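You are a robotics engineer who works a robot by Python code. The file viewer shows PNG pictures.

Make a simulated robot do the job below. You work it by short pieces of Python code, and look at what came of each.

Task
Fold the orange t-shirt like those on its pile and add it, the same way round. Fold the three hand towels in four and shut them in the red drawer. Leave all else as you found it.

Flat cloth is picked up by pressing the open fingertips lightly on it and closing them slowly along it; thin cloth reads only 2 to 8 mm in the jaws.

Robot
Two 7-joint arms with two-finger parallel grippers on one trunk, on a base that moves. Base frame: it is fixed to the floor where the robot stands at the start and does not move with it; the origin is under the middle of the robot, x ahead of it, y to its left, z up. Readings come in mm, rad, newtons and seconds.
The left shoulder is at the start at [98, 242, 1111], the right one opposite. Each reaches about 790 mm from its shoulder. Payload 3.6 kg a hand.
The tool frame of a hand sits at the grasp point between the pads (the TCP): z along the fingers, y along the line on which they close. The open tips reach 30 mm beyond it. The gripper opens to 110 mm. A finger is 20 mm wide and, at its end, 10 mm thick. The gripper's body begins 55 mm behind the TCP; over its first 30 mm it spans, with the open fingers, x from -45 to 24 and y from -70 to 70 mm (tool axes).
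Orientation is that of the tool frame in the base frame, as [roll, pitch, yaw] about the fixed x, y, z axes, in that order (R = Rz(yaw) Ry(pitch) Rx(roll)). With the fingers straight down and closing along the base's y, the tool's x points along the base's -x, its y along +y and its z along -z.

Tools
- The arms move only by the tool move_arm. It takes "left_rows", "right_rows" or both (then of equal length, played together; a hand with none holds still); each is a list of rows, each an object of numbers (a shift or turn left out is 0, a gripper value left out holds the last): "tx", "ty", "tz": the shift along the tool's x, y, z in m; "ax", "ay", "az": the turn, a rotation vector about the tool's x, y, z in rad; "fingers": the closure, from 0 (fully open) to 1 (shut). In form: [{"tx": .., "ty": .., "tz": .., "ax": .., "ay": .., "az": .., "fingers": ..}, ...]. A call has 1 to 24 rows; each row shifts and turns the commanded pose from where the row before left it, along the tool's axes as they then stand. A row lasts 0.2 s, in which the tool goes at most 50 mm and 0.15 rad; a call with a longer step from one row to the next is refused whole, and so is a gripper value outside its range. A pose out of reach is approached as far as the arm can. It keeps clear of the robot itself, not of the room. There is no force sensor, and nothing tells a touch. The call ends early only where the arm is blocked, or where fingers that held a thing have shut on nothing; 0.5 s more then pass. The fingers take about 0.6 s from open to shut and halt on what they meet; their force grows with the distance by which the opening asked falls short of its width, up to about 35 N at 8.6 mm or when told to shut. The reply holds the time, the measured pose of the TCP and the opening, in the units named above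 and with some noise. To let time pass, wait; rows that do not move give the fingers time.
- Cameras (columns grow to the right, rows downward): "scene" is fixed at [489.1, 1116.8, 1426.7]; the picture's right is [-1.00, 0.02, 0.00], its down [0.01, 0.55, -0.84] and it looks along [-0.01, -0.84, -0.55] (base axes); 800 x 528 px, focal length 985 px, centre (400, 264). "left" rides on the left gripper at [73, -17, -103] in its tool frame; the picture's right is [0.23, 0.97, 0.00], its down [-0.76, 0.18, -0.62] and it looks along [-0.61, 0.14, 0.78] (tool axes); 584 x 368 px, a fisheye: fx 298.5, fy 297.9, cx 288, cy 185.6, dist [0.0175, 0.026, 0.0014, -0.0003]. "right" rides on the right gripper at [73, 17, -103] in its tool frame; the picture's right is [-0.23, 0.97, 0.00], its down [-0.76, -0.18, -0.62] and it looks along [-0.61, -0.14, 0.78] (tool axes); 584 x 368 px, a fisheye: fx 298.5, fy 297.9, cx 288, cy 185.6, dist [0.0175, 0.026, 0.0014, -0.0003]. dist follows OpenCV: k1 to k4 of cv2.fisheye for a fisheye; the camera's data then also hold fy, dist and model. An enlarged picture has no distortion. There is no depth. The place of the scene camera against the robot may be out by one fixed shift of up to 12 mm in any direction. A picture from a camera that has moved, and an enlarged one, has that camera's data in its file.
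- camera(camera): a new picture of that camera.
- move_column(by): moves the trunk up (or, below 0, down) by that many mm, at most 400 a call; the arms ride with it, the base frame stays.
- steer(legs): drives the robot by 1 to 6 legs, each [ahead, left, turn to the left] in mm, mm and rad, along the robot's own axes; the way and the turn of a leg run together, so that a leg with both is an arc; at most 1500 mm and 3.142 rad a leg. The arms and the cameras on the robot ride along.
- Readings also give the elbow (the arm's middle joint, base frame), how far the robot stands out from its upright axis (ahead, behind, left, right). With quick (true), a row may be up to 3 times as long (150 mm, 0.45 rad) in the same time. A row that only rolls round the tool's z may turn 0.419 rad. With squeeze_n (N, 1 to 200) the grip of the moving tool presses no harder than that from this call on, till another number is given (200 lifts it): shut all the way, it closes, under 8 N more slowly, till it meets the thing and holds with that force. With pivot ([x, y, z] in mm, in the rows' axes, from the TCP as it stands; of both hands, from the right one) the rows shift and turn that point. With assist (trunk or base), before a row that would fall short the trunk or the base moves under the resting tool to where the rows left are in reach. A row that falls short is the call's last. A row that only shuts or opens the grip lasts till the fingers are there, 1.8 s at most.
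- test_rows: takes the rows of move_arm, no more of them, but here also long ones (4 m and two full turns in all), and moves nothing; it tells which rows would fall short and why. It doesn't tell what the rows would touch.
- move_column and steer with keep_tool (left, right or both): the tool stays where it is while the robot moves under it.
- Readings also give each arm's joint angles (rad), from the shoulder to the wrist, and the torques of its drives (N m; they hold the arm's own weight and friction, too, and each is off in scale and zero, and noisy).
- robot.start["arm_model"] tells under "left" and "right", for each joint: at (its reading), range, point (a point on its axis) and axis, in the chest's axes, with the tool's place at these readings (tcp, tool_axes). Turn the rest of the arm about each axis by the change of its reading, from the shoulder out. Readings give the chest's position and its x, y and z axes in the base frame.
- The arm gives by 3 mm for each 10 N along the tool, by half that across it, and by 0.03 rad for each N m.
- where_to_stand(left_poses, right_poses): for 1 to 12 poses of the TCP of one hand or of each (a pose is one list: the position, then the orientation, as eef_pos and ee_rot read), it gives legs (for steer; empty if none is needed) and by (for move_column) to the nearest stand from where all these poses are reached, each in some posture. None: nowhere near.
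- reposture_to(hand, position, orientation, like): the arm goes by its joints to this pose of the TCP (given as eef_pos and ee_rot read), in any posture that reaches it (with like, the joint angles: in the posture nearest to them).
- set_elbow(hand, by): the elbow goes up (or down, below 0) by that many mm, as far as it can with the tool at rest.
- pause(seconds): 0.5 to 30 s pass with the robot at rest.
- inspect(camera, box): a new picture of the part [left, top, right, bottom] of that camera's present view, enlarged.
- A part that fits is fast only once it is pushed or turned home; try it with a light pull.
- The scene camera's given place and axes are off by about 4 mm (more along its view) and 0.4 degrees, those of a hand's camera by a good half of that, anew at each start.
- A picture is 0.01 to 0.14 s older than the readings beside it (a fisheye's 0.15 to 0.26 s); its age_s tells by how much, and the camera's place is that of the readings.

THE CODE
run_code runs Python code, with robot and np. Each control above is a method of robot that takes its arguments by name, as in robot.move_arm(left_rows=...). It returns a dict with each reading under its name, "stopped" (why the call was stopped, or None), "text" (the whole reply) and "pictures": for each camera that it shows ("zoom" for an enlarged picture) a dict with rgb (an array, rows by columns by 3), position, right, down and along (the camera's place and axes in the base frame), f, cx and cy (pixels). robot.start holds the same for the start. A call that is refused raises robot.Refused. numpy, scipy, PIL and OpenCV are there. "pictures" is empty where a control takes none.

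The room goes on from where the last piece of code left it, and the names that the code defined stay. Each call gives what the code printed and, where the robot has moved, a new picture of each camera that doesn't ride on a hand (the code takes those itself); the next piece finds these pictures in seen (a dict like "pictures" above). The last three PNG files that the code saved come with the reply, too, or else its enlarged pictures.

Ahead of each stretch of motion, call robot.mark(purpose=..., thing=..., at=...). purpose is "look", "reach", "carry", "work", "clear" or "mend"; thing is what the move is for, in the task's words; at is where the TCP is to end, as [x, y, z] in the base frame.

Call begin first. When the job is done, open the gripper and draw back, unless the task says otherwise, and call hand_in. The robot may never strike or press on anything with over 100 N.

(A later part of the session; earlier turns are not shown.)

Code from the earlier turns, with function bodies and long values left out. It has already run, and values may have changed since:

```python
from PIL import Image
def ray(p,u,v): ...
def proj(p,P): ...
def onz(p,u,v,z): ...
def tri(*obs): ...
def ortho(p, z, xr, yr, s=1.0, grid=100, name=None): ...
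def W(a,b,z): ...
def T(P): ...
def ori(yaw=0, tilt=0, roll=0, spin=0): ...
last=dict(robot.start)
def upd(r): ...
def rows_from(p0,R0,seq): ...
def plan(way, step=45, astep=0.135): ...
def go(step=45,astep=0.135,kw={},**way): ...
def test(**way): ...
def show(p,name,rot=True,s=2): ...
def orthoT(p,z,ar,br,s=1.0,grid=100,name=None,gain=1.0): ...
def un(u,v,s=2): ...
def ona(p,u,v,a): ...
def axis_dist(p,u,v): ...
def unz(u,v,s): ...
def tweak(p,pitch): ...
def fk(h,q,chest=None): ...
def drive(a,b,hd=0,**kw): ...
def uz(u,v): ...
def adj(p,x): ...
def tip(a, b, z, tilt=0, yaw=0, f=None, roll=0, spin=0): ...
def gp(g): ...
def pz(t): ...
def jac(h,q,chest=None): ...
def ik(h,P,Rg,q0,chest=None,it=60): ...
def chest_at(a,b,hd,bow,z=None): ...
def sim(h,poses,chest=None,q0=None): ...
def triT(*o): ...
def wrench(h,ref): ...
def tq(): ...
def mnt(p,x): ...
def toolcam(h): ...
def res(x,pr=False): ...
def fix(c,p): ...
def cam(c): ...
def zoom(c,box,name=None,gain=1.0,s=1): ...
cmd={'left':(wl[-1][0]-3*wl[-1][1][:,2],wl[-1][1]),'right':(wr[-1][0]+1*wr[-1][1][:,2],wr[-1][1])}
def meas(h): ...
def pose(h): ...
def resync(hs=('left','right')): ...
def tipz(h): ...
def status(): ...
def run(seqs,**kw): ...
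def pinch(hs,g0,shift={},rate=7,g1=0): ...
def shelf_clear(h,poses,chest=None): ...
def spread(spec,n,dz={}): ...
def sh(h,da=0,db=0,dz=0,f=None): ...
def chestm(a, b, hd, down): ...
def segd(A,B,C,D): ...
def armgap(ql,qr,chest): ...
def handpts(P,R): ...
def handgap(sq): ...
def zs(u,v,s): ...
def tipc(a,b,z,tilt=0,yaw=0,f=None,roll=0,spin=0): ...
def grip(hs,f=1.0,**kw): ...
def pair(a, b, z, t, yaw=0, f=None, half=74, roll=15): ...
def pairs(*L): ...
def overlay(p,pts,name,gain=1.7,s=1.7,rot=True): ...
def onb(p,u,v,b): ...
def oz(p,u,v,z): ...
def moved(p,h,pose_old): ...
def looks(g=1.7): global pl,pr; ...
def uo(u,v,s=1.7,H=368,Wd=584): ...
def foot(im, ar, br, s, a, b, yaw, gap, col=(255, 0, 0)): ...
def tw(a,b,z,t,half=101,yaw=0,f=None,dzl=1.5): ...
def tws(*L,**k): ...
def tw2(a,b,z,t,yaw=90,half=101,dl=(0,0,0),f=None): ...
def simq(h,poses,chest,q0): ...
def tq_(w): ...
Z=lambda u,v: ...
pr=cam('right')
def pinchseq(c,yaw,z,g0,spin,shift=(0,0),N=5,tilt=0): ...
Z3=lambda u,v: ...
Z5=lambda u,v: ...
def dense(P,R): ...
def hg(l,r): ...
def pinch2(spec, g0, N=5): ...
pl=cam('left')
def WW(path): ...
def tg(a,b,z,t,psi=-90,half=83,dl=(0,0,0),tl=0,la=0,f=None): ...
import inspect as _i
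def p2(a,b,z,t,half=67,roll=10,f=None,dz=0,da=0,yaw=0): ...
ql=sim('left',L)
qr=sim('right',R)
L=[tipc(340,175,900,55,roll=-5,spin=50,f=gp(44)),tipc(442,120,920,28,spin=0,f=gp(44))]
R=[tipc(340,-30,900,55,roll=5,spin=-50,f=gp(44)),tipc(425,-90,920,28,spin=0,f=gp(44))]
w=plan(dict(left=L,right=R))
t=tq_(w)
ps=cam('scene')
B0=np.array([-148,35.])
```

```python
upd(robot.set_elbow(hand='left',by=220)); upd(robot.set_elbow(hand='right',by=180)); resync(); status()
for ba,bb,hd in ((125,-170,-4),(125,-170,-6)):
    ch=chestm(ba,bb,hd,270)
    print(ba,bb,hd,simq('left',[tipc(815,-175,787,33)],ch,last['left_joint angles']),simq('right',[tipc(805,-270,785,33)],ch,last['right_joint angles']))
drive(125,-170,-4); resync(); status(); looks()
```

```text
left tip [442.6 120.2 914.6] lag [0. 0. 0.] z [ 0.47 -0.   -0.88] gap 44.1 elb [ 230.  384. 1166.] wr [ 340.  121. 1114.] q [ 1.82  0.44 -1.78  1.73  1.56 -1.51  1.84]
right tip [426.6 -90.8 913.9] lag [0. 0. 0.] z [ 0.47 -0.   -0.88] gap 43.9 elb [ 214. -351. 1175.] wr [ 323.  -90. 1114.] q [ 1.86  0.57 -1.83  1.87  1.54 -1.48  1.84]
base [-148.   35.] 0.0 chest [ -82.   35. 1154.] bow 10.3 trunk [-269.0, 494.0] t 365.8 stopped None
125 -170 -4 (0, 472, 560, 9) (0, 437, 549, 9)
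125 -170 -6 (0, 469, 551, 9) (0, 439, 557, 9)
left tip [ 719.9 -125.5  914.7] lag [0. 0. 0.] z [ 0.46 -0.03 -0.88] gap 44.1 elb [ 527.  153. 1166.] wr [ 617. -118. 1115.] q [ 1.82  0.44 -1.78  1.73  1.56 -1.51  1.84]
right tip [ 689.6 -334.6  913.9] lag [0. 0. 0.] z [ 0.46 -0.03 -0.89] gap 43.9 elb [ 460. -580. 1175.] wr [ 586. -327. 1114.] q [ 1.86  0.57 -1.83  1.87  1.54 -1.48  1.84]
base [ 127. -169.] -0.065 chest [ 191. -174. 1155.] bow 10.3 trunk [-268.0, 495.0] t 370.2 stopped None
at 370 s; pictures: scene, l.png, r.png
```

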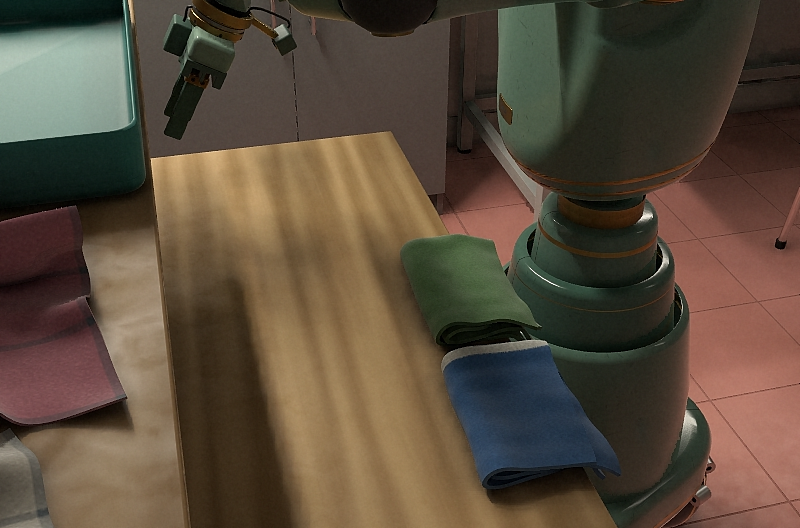

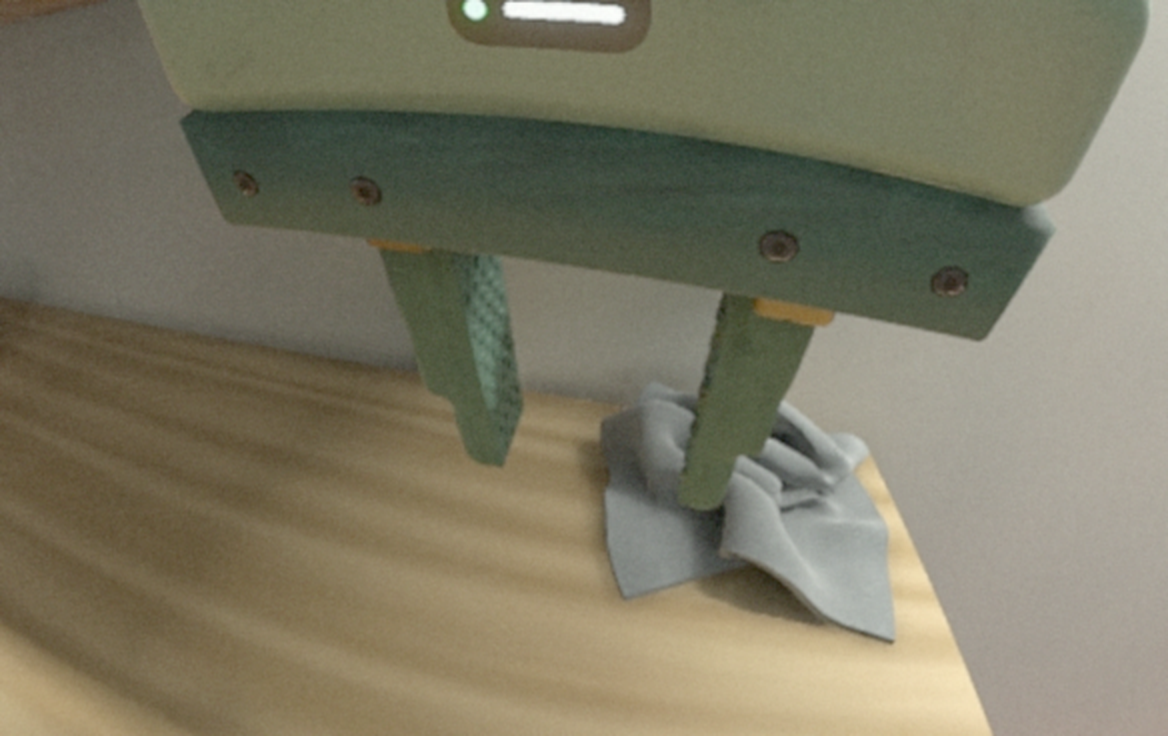

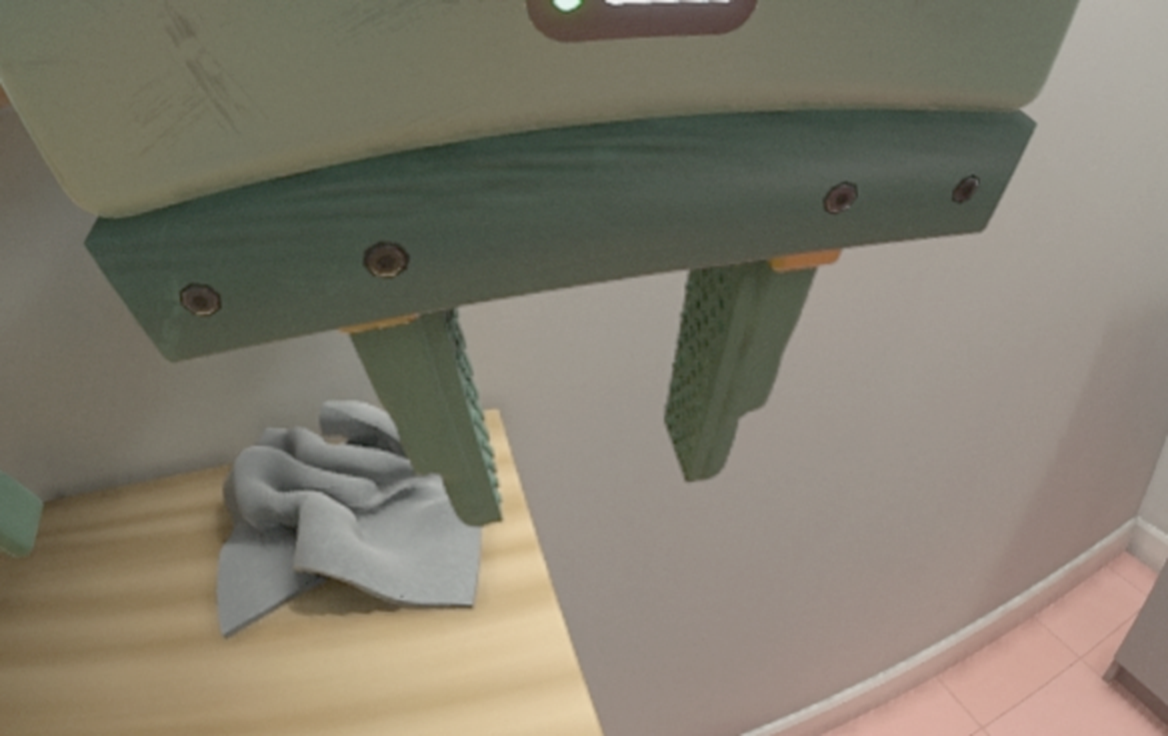

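```python
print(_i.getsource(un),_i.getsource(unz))
def hb(u0,v0,u1,v1):
    a=un(u1,v1);b=un(u0,v0);return [int(a[0]),int(a[1]),int(b[0])+1,int(b[1])+1]
zl=zoom('left',hb(570,360,920,680),'z1.png',gain=1.5,s=1.6)
zr=zoom('right',hb(190,370,520,670),'z2.png',gain=1.5,s=1.6)
print('Lc',triT((pl,*un(624,598)),(pr,*un(224,637))))
print('Rc',triT((pl,*un(893,641)),(pr,*un(473,605))))
print('wave',triT((pl,*un(721,555)),(pr,*un(295,570))))
o1=orthoT(pl,781,(760,1010),(-340,-90),s=3,grid=20,gain=1.5);o2=orthoT(pr,781,(760,1010),(-340,-90),s=3,grid=20,gain=1.5)
Image.fromarray(np.hstack([o1,o2])).save('o.png')
```

```text
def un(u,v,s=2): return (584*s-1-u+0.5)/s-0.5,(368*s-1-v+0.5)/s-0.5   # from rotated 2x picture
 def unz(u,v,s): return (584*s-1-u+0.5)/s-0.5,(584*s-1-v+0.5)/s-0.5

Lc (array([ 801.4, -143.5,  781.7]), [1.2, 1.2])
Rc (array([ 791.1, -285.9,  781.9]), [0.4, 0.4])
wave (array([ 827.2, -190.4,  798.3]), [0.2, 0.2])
at 370 s; pictures: z1.png, z2.png, o.png
```

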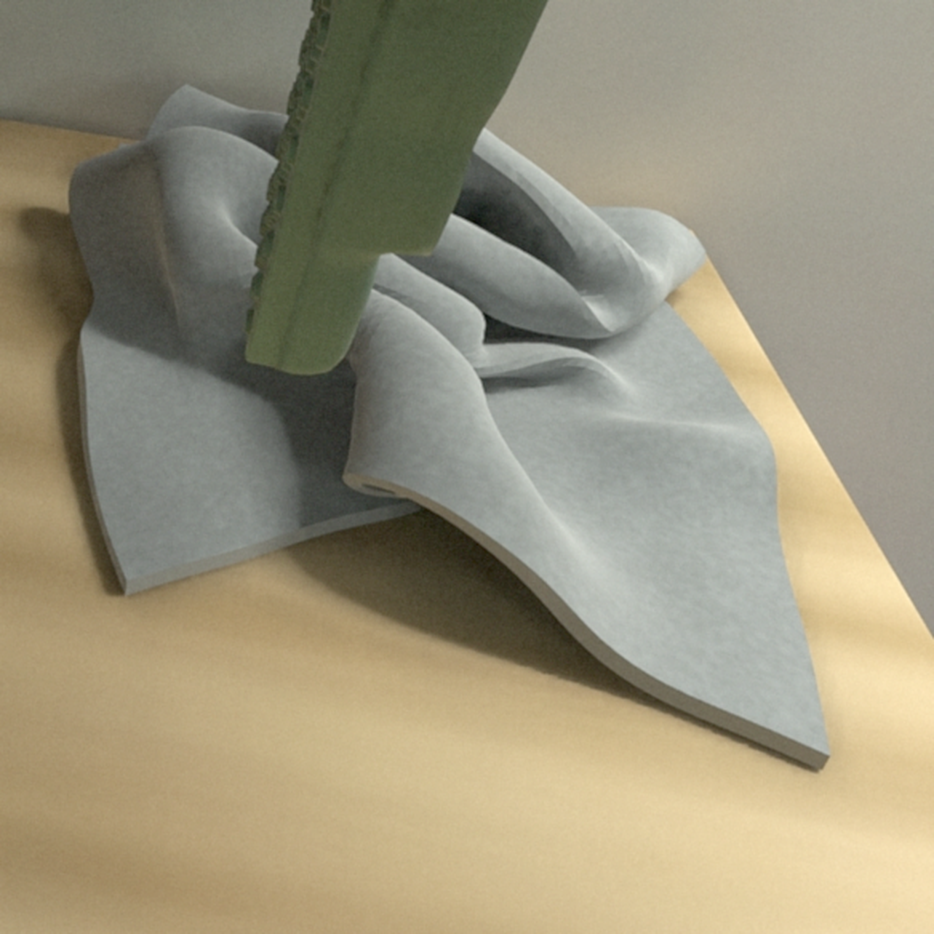

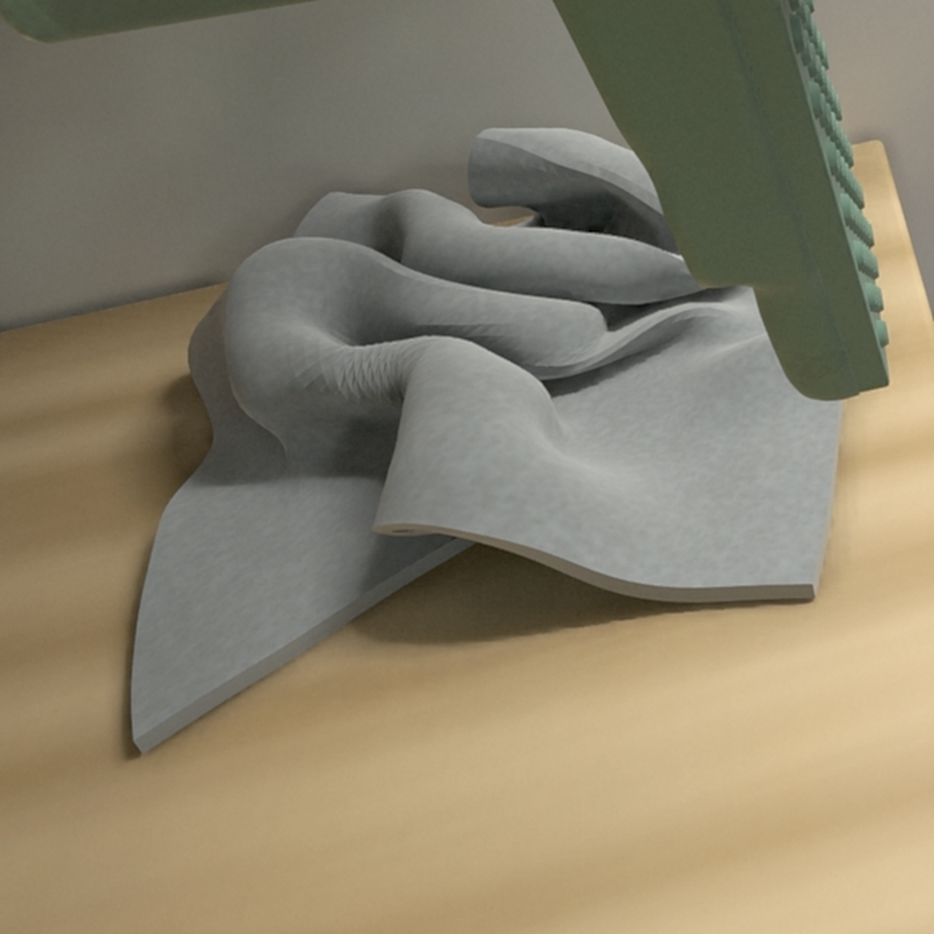

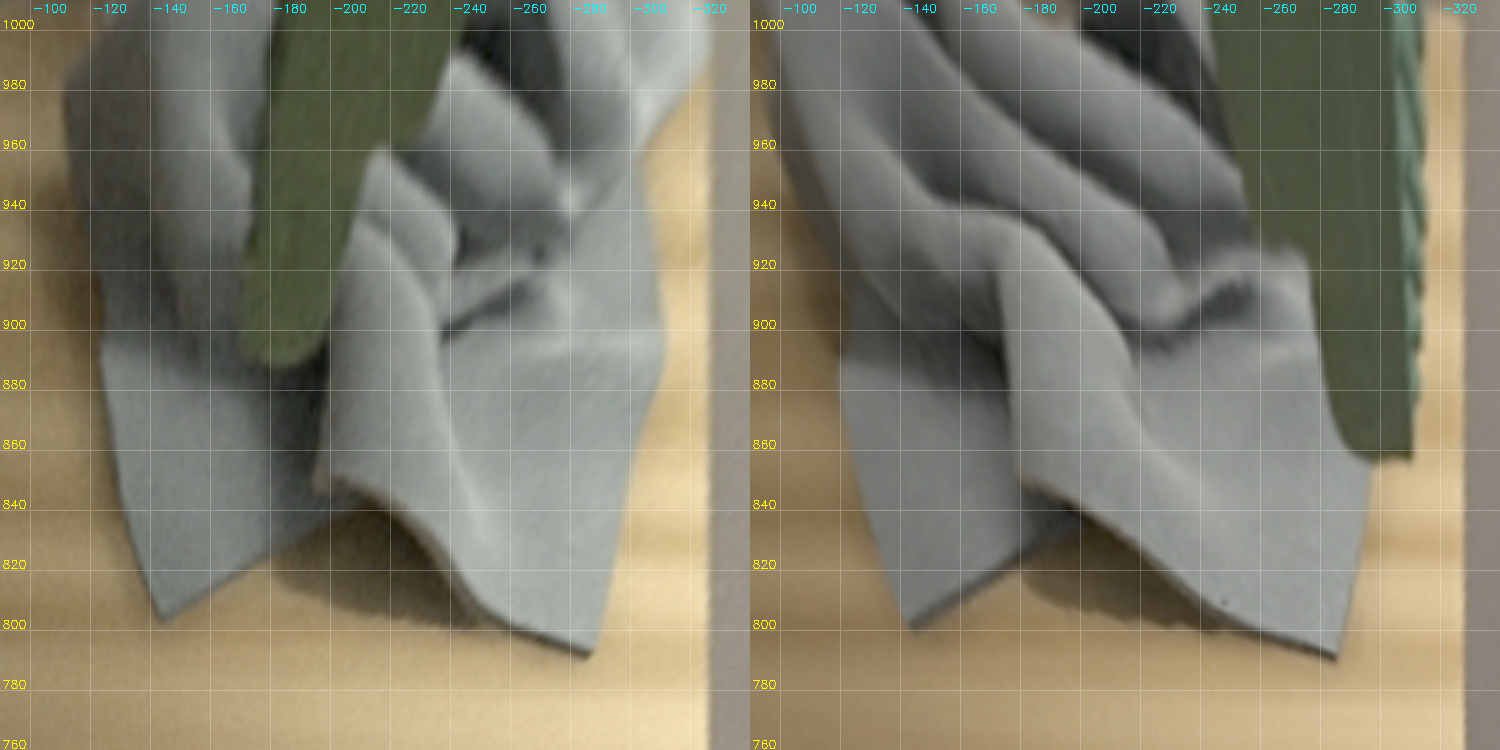

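```python
kr=dict(tilt=30,yaw=-16,spin=0)
L=[tipc(735,-90,895,29,yaw=5,spin=0),tipc(750,-75,870,30,yaw=10,spin=0)]
R=[tipc(785,-275,850,30,yaw=-14,spin=0),tipc(813,-262.5,797,f=gp(44),**kr)]
w=plan(dict(left=L,right=R),step=[45,25]); t=tq_(w); print(t); print([round(hg(l,r)) for l,r in zip(w['left'],w['right'])],shelf_clear('left',w['left']),shelf_clear('right',w['right']))
if 'every row' in t:
    robot.mark(purpose='reach',thing='grey hand towel',at=tipc(817,-263.6,782,**kr)[0].tolist())
    run(w); status(); looks()
```

```text
every row is in reach
[56, 44, 31, 36, 43, 51] (112, 0) (93, 0)
left tip [749.5 -74.3 865.2] lag [-0.4  0.7  0.2] z [ 0.49  0.09 -0.87] gap 44.1 elb [ 524.  160. 1139.] wr [ 641.  -94. 1061.] q [ 1.73  0.46 -1.83  1.63  1.43 -1.5   2.01]
right tip [ 813.6 -263.5  792.9] lag [ 0.6 -0.9  0.9] z [ 0.48 -0.14 -0.87] gap 43.9 elb [ 498. -412. 1079.] wr [ 707. -232.  989.] q [ 1.54  0.01 -1.81  0.87  1.37 -1.25  1.66]
base [ 127. -169.] -0.065 chest [ 191. -174. 1155.] bow 10.3 trunk [-268.0, 495.0] t 372.5 stopped None
at 373 s; pictures: scene, l.png, r.png
```

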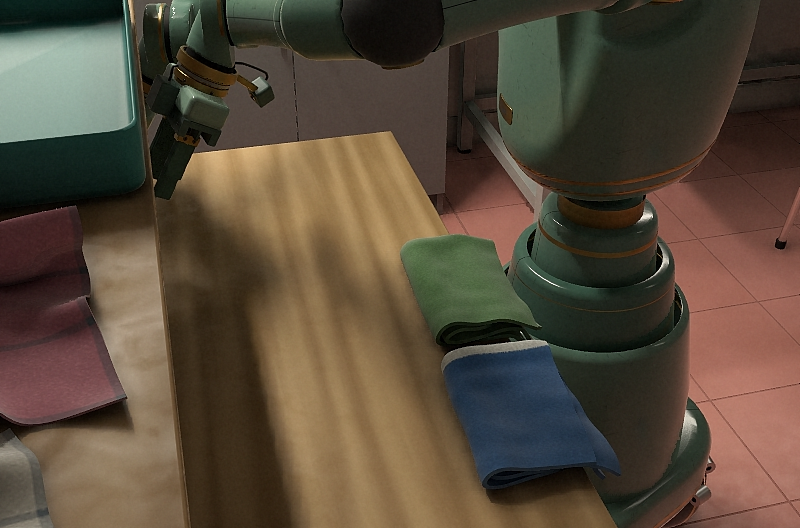

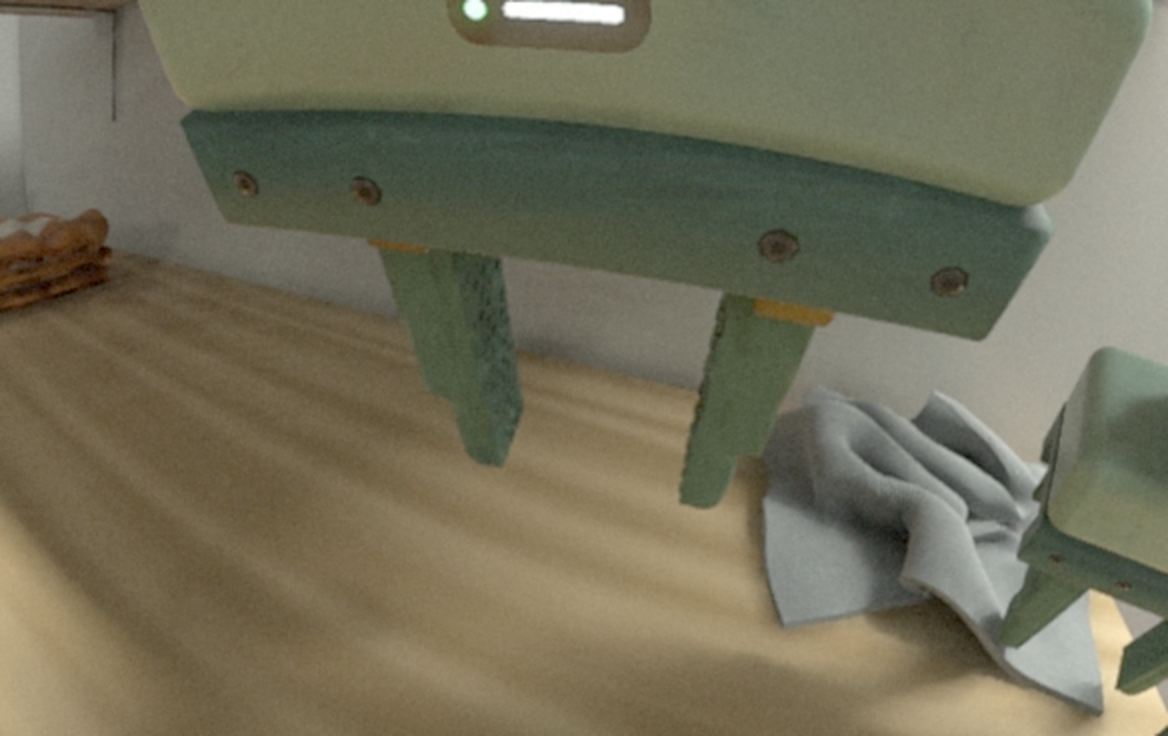

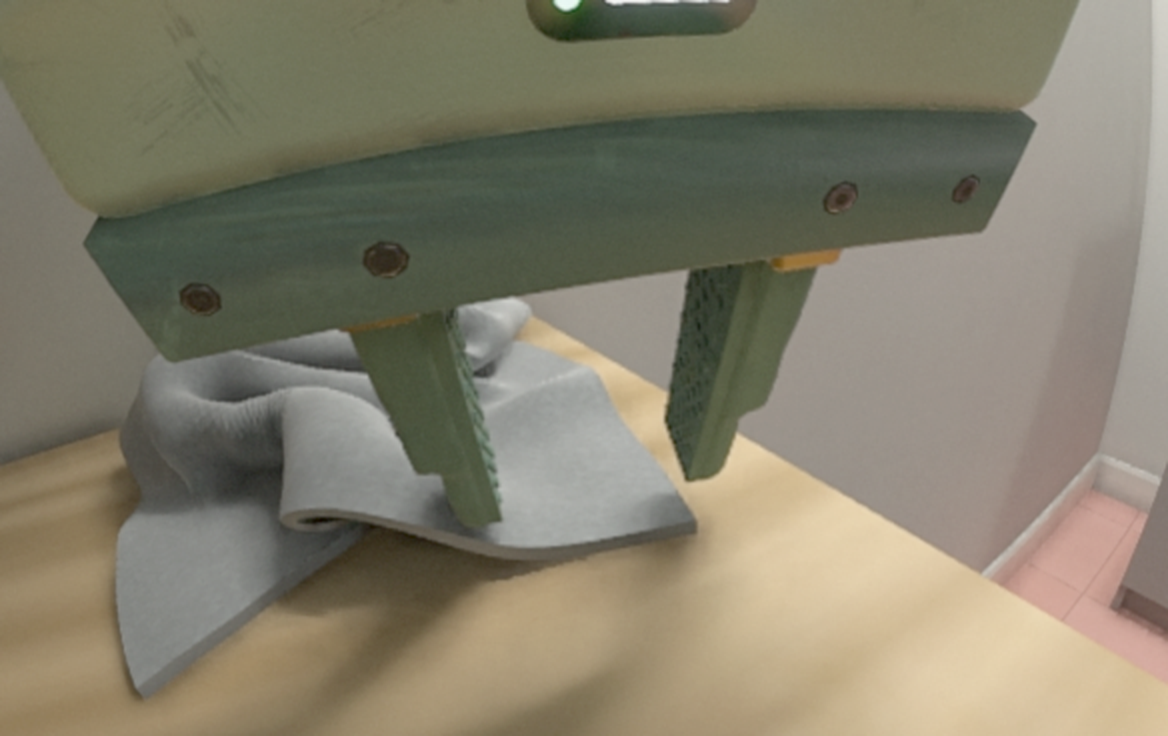

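```python
print('corner',oz(pr,*un(695,520),781),'edge',oz(pr,*un(520,547),782),'side',oz(pr,*un(650,450),781),oz(pr,*un(610,395),781))
print('corner from left',triT((pl,*un(1102,705)),(pr,*un(695,522))))
P,Rm=meas('right')
for nm,y in (('a',22),('b',-22)):
    X=P+Rm@np.array([10,y,30]); u,v=proj(pr,X); print(nm,T(X).round(1),(584-1-u)*2,(368-1-v)*2)
print('heel outer seen',oz(pr,*un(688,481),793),'heel inner seen',oz(pr,*un(501,521),793))
```

```text
corner [ 798. -285.  781.] edge [ 814. -242.  782.] side [ 836. -295.  781.] [ 881. -305.  781.]
corner from left (array([ 783.4, -274.9,  794.1]), [0.0, 0.0])
a [ 811.3 -240.   792.8] 505.9659802402168 520.1490941128404
b [ 799.3 -282.3  793. ] 681.3796148947492 483.2946793253222
heel outer seen [ 799. -284.  793.] heel inner seen [ 812. -239.  793.]
at 373 s; pictures: none, as the robot has not moved
```

```python
kr=dict(tilt=30,yaw=-18,spin=0)
go(right=[tipc(821.5,-262.8,790,f=gp(44),**kr),tipc(822,-262.8,782.8,**kr)],step=8)
status(); pr=cam('right'); show(pr,'r0.png')
lag=T(meas('right')[0]-cmd['right'][0])[2]
if lag>1.2:
    pinch2({'right':(822,-262.8,782.8,kr,(3,9))},44,N=6); status(); looks()
```

```text
left tip [749.  -74.3 865.5] lag [-0.9  0.7  0.5] z [ 0.49  0.09 -0.87] gap 44.1 elb [ 524.  160. 1139.] wr [ 640.  -94. 1061.] q [ 1.73  0.46 -1.83  1.63  1.43 -1.5   2.01]
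right tip [ 822.2 -263.   780.9] lag [ 0.2 -0.1  3.1] z [ 0.48 -0.16 -0.87] gap 43.9 elb [ 494. -387. 1069.] wr [ 717. -228.  977.] q [ 1.5  -0.07 -1.8   0.7   1.37 -1.21  1.61]
base [ 127. -169.] -0.065 chest [ 190. -174. 1155.] bow 10.2 trunk [-268.0, 495.0] t 373.5 stopped None
left tip [749.  -74.5 865.5] lag [-1.   0.6  0.5] z [ 0.49  0.09 -0.87] gap 44.1 elb [ 524.  160. 1139.] wr [ 641.  -94. 1061.] q [ 1.73  0.46 -1.83  1.63  1.43 -1.5   2.01]
right tip [ 825.1 -254.8  781.6] lag [ 0.  -0.7  3.7] z [ 0.48 -0.16 -0.86] gap 4.0 elb [ 492. -373. 1067.] wr [ 720. -219.  977.] q [ 1.49 -0.11 -1.79  0.62  1.37 -1.21  1.58]
base [ 127. -169.] -0.065 chest [ 190. -174. 1155.] bow 10.2 trunk [-268.0, 495.0] t 375.3 stopped None
at 375 s; pictures: scene, r0.png, l.png, r.png
```

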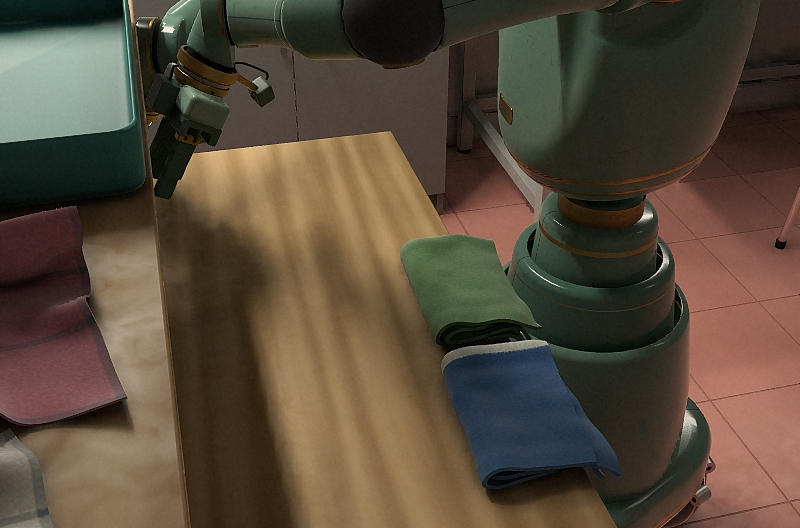

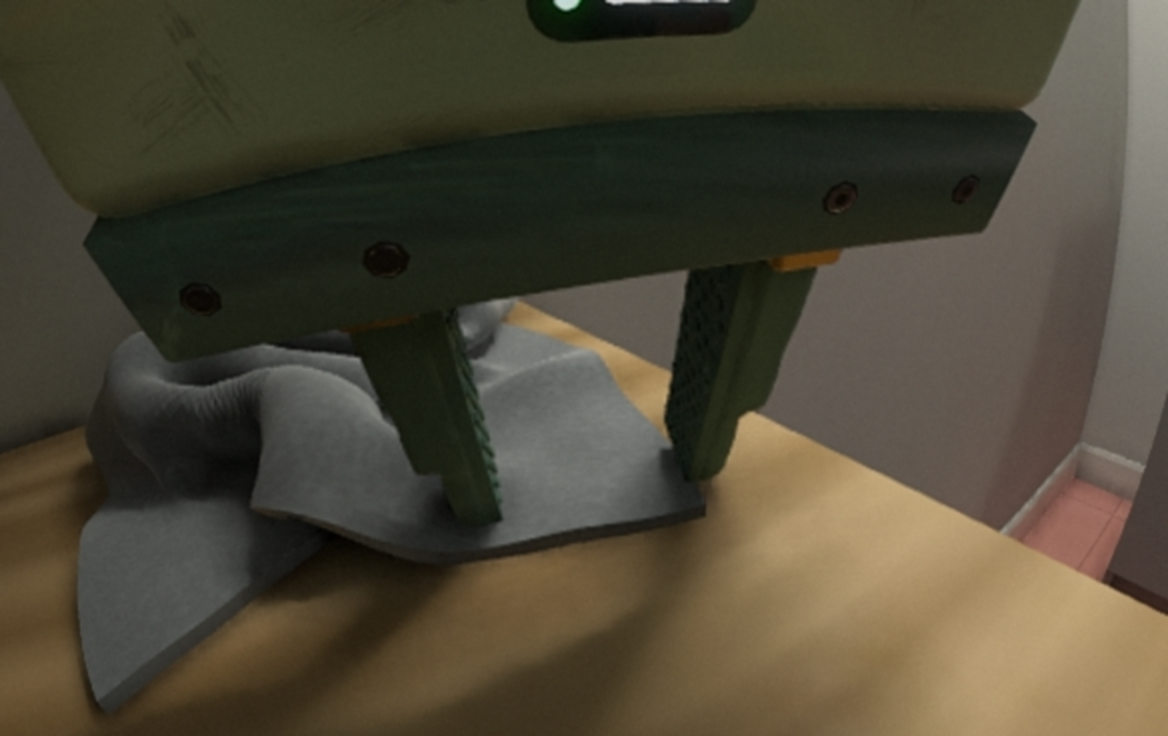

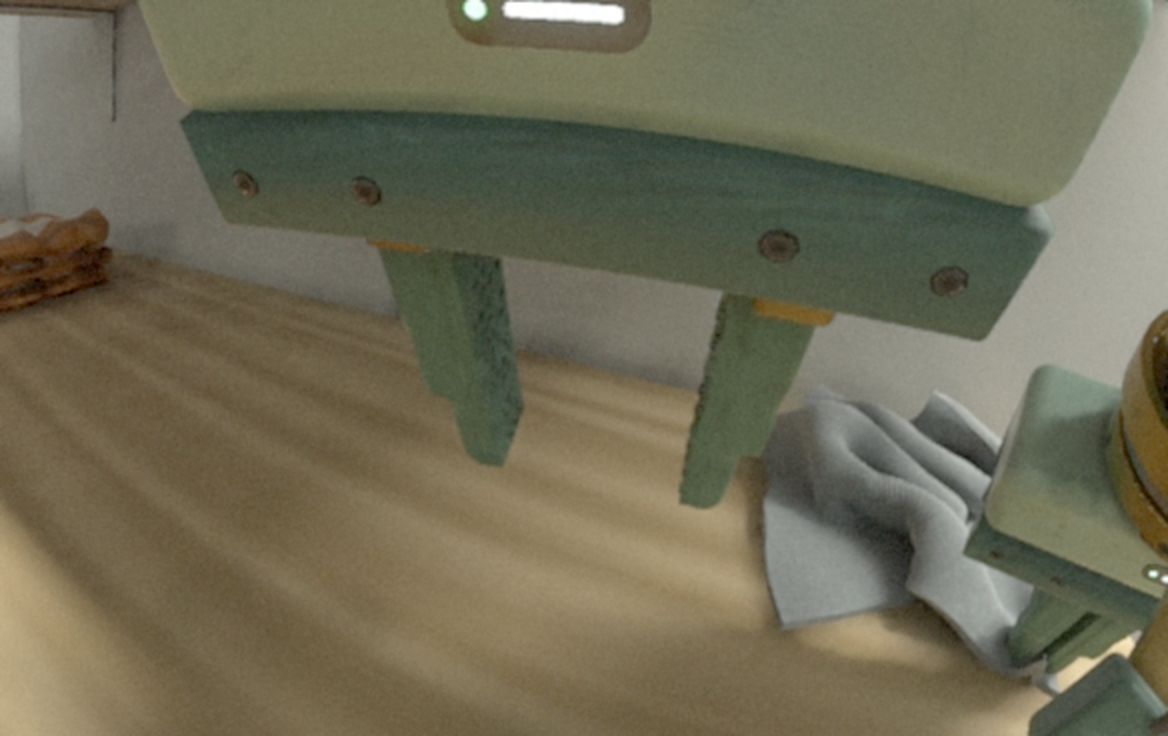

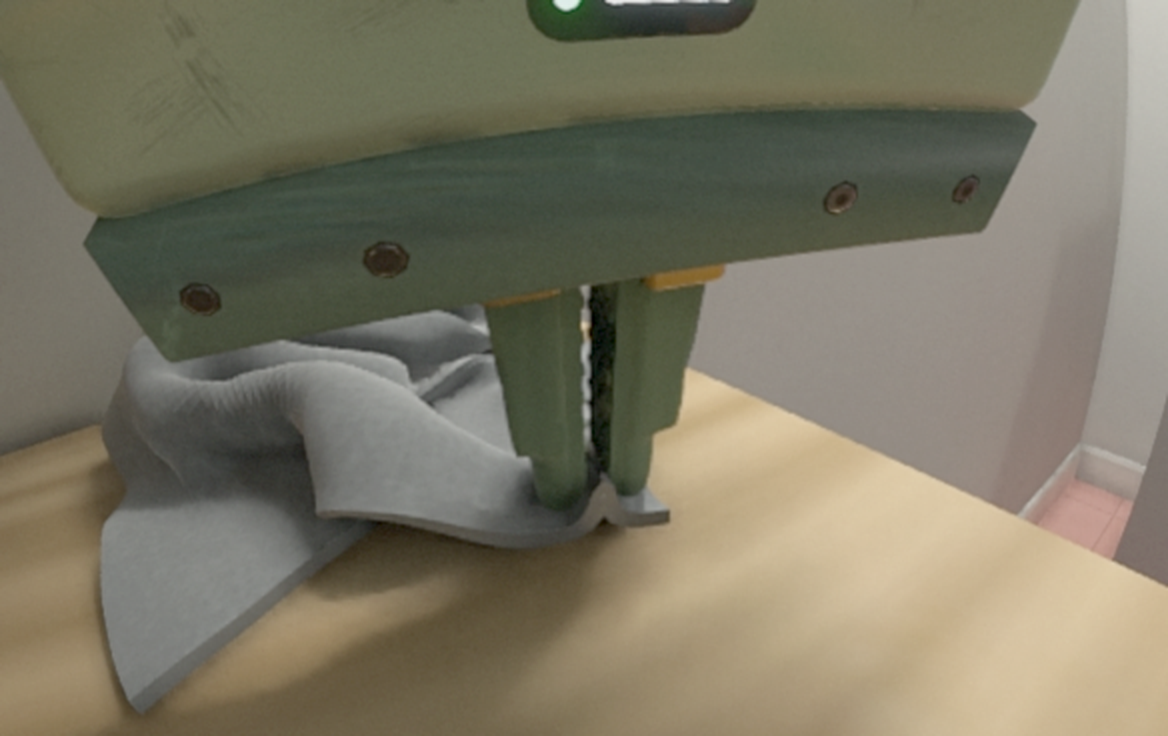

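```python
robot.mark(purpose='work',thing='grey hand towel',at=tipc(788,-326,803,30,yaw=-8,roll=12)[0].tolist())
go(right=[tipc(820,-262,800,30,yaw=-16,roll=2),tipc(788,-326,803,30,yaw=-8,roll=12)],step=[12,18])
status(); looks()
```

```text
left tip [749.6 -74.  865.1] lag [-0.4  1.   0.1] z [ 0.49  0.09 -0.87] gap 44.1 elb [ 524.  160. 1139.] wr [ 642.  -93. 1061.] q [ 1.73  0.46 -1.83  1.63  1.43 -1.5   2.01]
right tip [ 787.9 -325.8  799. ] lag [-0.2  0.3  1. ] z [ 0.52  0.13 -0.85] gap 3.8 elb [ 473. -542. 1087.] wr [ 674. -356.  990.] q [ 1.55  0.44 -1.78  1.32  1.28 -0.94  1.42]
base [ 127. -169.] -0.065 chest [ 191. -174. 1155.] bow 10.3 trunk [-268.0, 495.0] t 377.3 stopped None
at 377 s; pictures: scene, l.png, r.png
```

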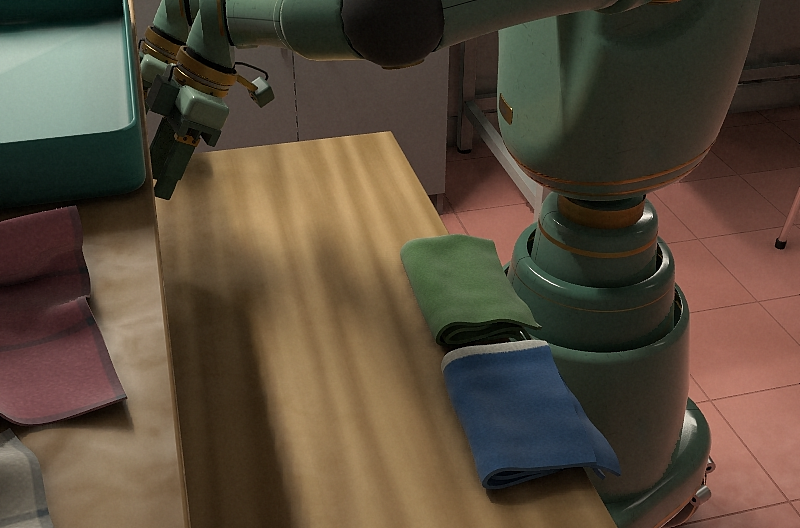

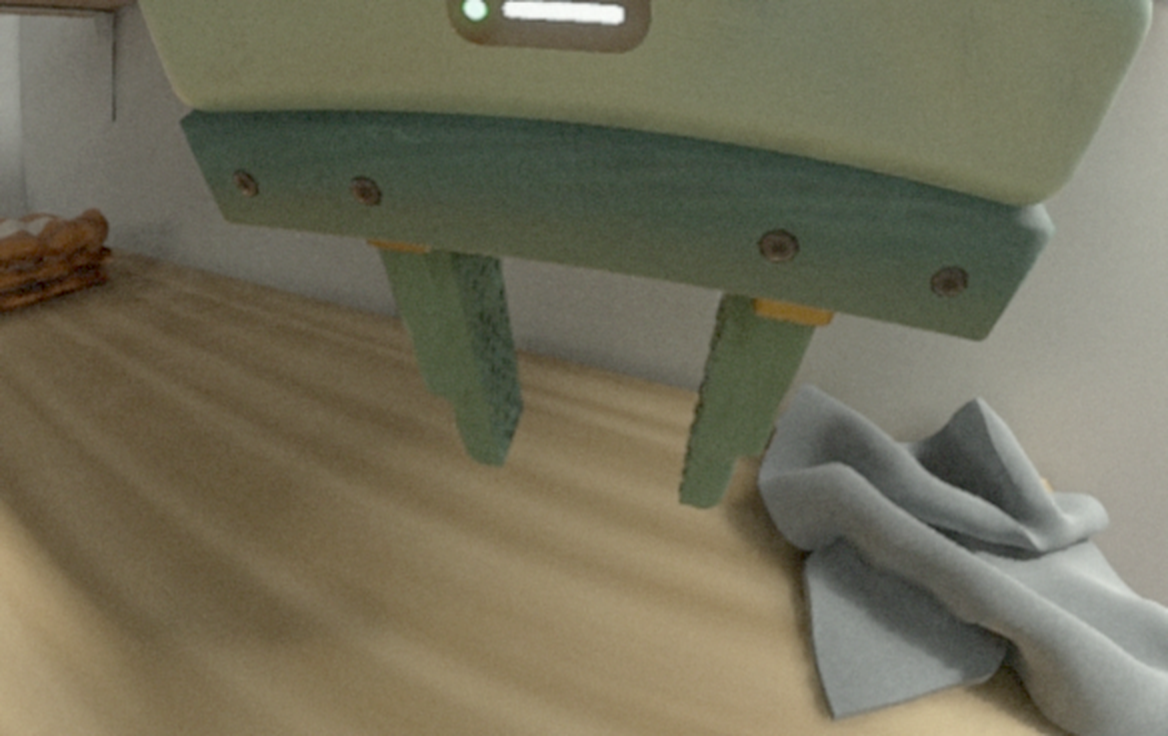

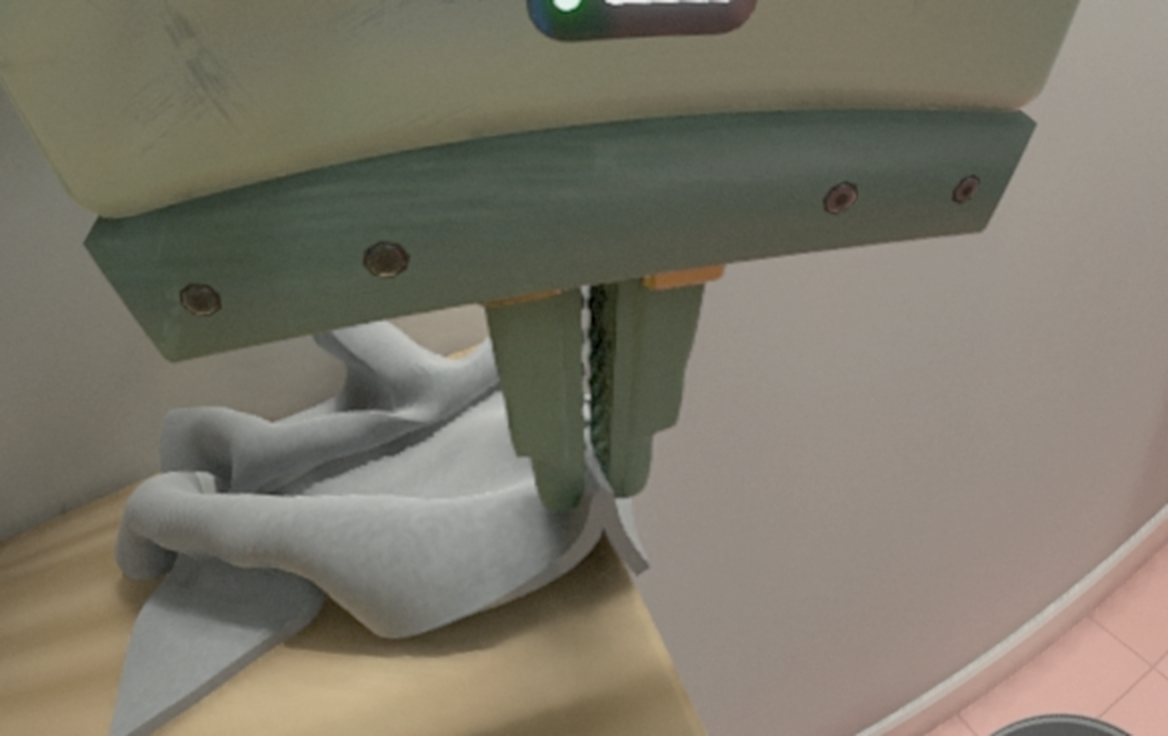

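```python
zl=zoom('left',hb(760,440,1168,736),'z1.png',gain=1.5,s=1.6)
zr=zoom('right',hb(90,420,500,736),'z2.png',gain=1.5,s=1.6)
print('Lc',oz(pl,*un(834,714),783),'edge',oz(pl,*un(960,682),783),oz(pl,*un(995,672),783),'side',oz(pl,*un(812,640),783),oz(pl,*un(806,565),783))
o1=orthoT(pl,783,(700,950),(-340,-90),s=3,grid=20,gain=1.5);o2=orthoT(pr,781,(700,950),(-340,-90),s=3,grid=20,gain=1.5)
Image.fromarray(np.hstack([o1,o2])).save('o.png')
```

```text
Lc [ 764. -166.  783.] edge [ 793. -218.  783.] [ 803. -235.  783.] side [ 798. -155.  783.] [ 844. -149.  783.]
at 377 s; pictures: z1.png, z2.png, o.png
```

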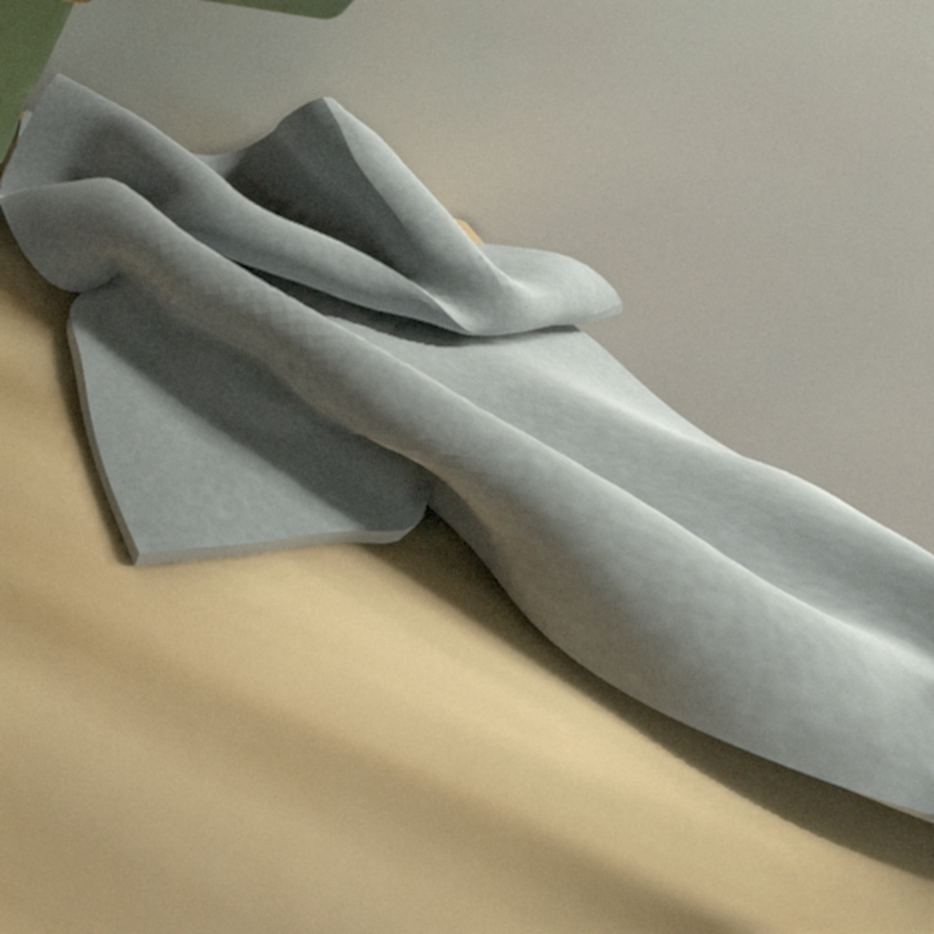

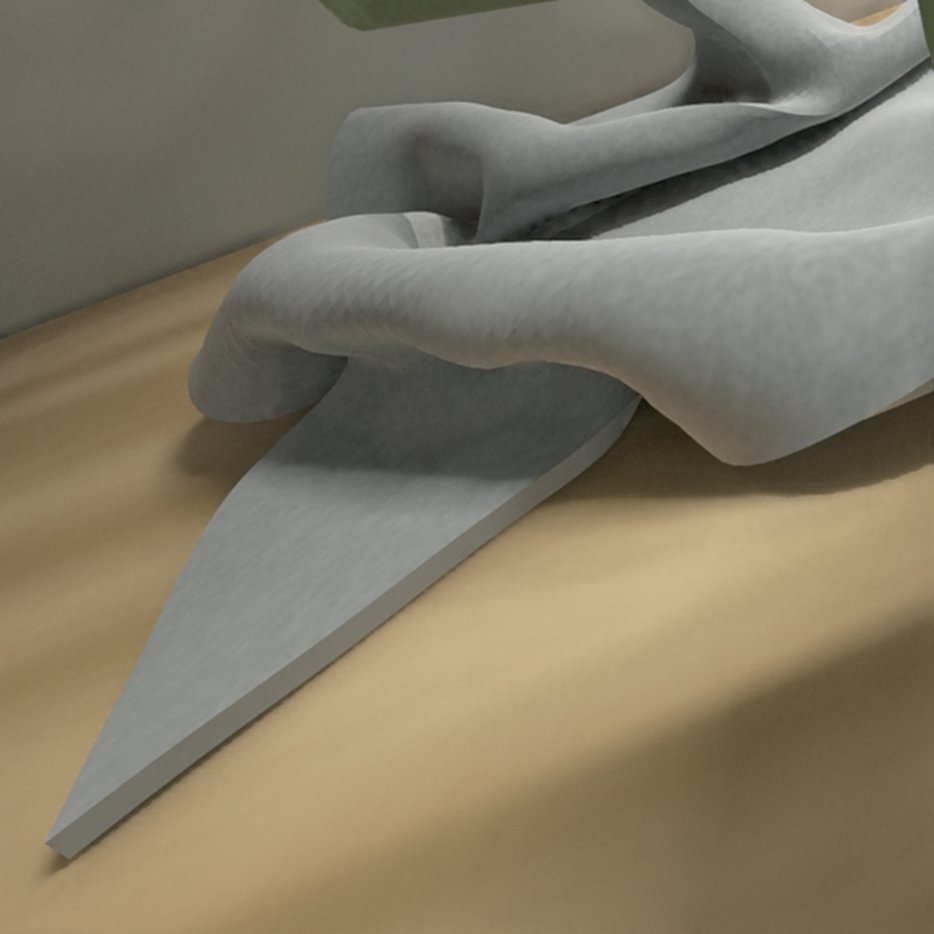

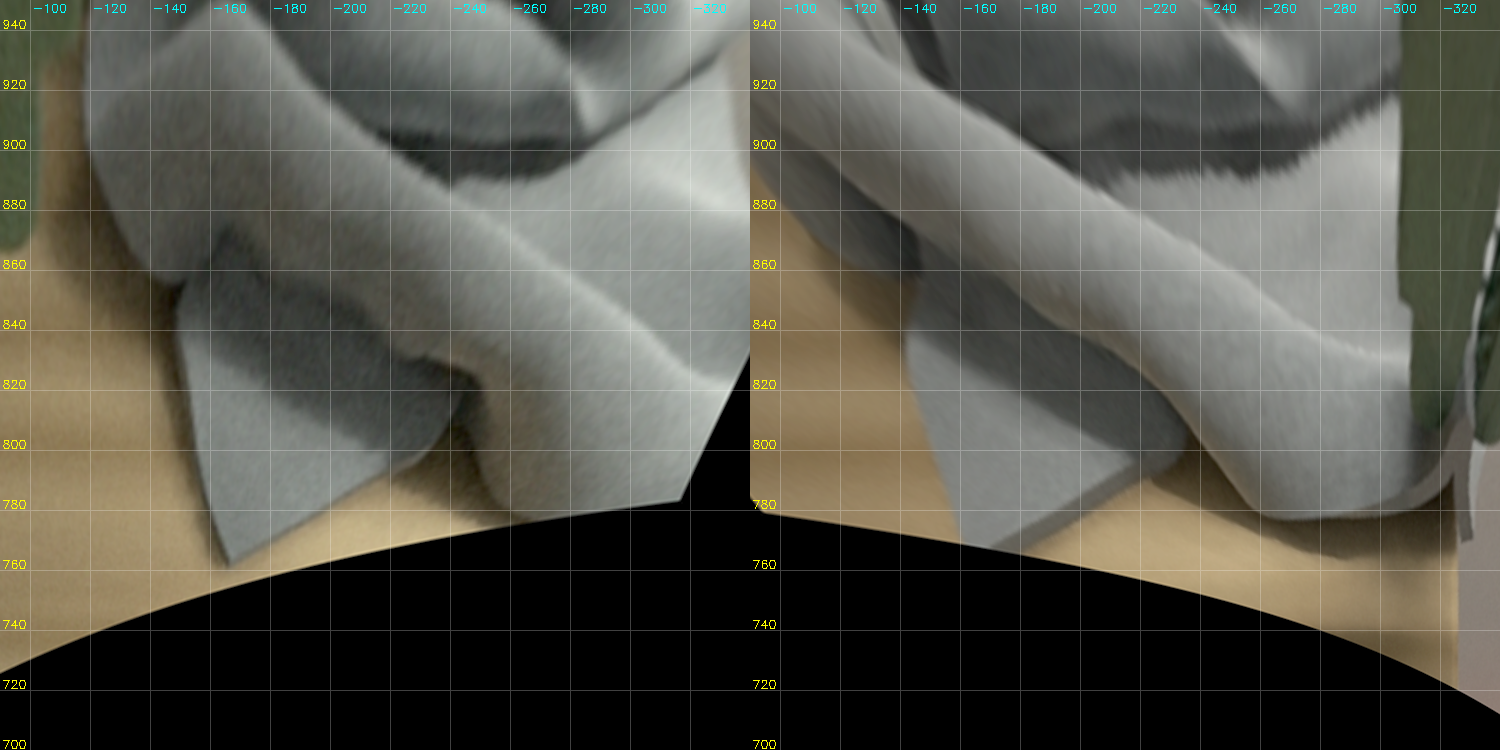

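```python
for yaw,tl in ((26,30),(22,33),(18,33),(22,38)):
    kl=dict(tilt=tl,yaw=yaw,spin=0)
    L=[tipc(765,-140,830,tl,yaw=yaw-6),tipc(792,-182,786,**kl),tipc(795,-189,786,**kl)]
    R=[tipc(786,-326,804,30,yaw=-8,roll=28),tipc(786,-326,804,30,yaw=-8,roll=32),tipc(786,-326,804,30,yaw=-8,roll=32)]
    w=plan(dict(left=L,right=R)); print(yaw,tl,tq_(w)); print([round(hg(l,r)) for l,r in zip(w['left'],w['right'])],shelf_clear('left',w['left']),simq('left',L,None,last['left_joint angles']))
```

```text
26 30 every row is in reach
[107, 87, 72, 50, 25, 19] (115, 0) (0, 484, 586, 9)
22 33 every row is in reach
[108, 88, 72, 48, 27, 23] (119, 0) (0, 478, 577, 9)
18 33 every row is in reach
[109, 91, 75, 52, 28, 23] (120, 0) (0, 476, 570, 9)
22 38 every row is in reach
[107, 87, 71, 45, 20, 16] (125, 0) (0, 474, 572, 9)
at 377 s; pictures: scene
```

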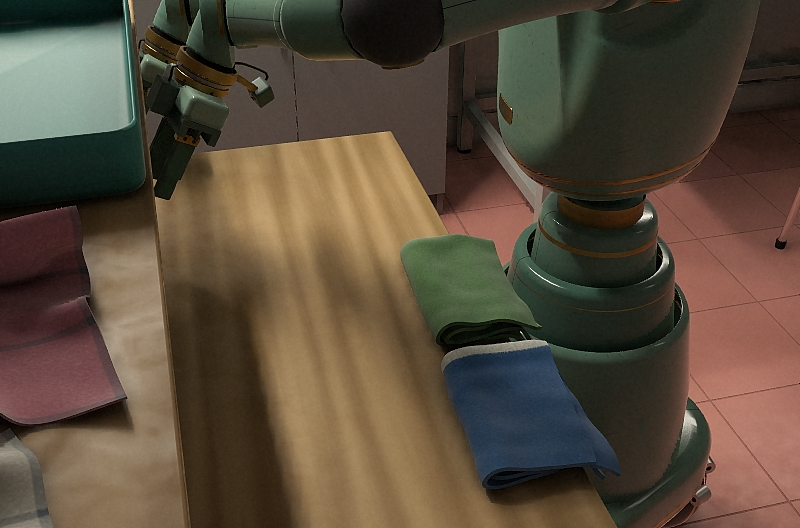

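```python
kl=dict(tilt=28,yaw=26,spin=0)
L=[tipc(765,-145,832,29,yaw=20),tipc(789,-183,799,**kl)]
R=[tipc(787,-326,804,30,yaw=-3,roll=30),tipc(786,-326,804,30,yaw=0,roll=40)]
w=plan(dict(left=L,right=R),step=[40,25]); t=tq_(w); print(t,[round(hg(l,r)) for l,r in zip(w['left'],w['right'])],hg(tipc(795,-189,786,**kl),R[-1]))
if 'every row' in t:
    robot.mark(purpose='reach',thing='grey hand towel',at=tipc(792,-182,786,**kl)[0].tolist())
    run(w); status(); looks()
```

```text
every row is in reach [109, 91, 78, 67, 58, 47] 41
left tip [ 788.9 -182.5  794.8] lag [-0.1  0.5  0.5] z [ 0.42  0.21 -0.88] gap 44.1 elb [ 519.  -14. 1079.] wr [ 695. -229.  994.] q [ 1.53 -0.1  -1.8   0.79  1.47 -1.48  2.03]
right tip [ 785.5 -326.3  800. ] lag [-0.6 -0.3  1. ] z [ 0.39  0.64 -0.66] gap 3.8 elb [ 441. -567. 1032.] wr [ 700. -467.  951.] q [ 1.3   0.53 -1.41  1.06  2.16 -0.78  0.07]
base [ 127. -169.] -0.065 chest [ 190. -174. 1155.] bow 10.2 trunk [-268.0, 495.0] t 379.8 stopped None
at 380 s; pictures: scene, l.png, r.png
```

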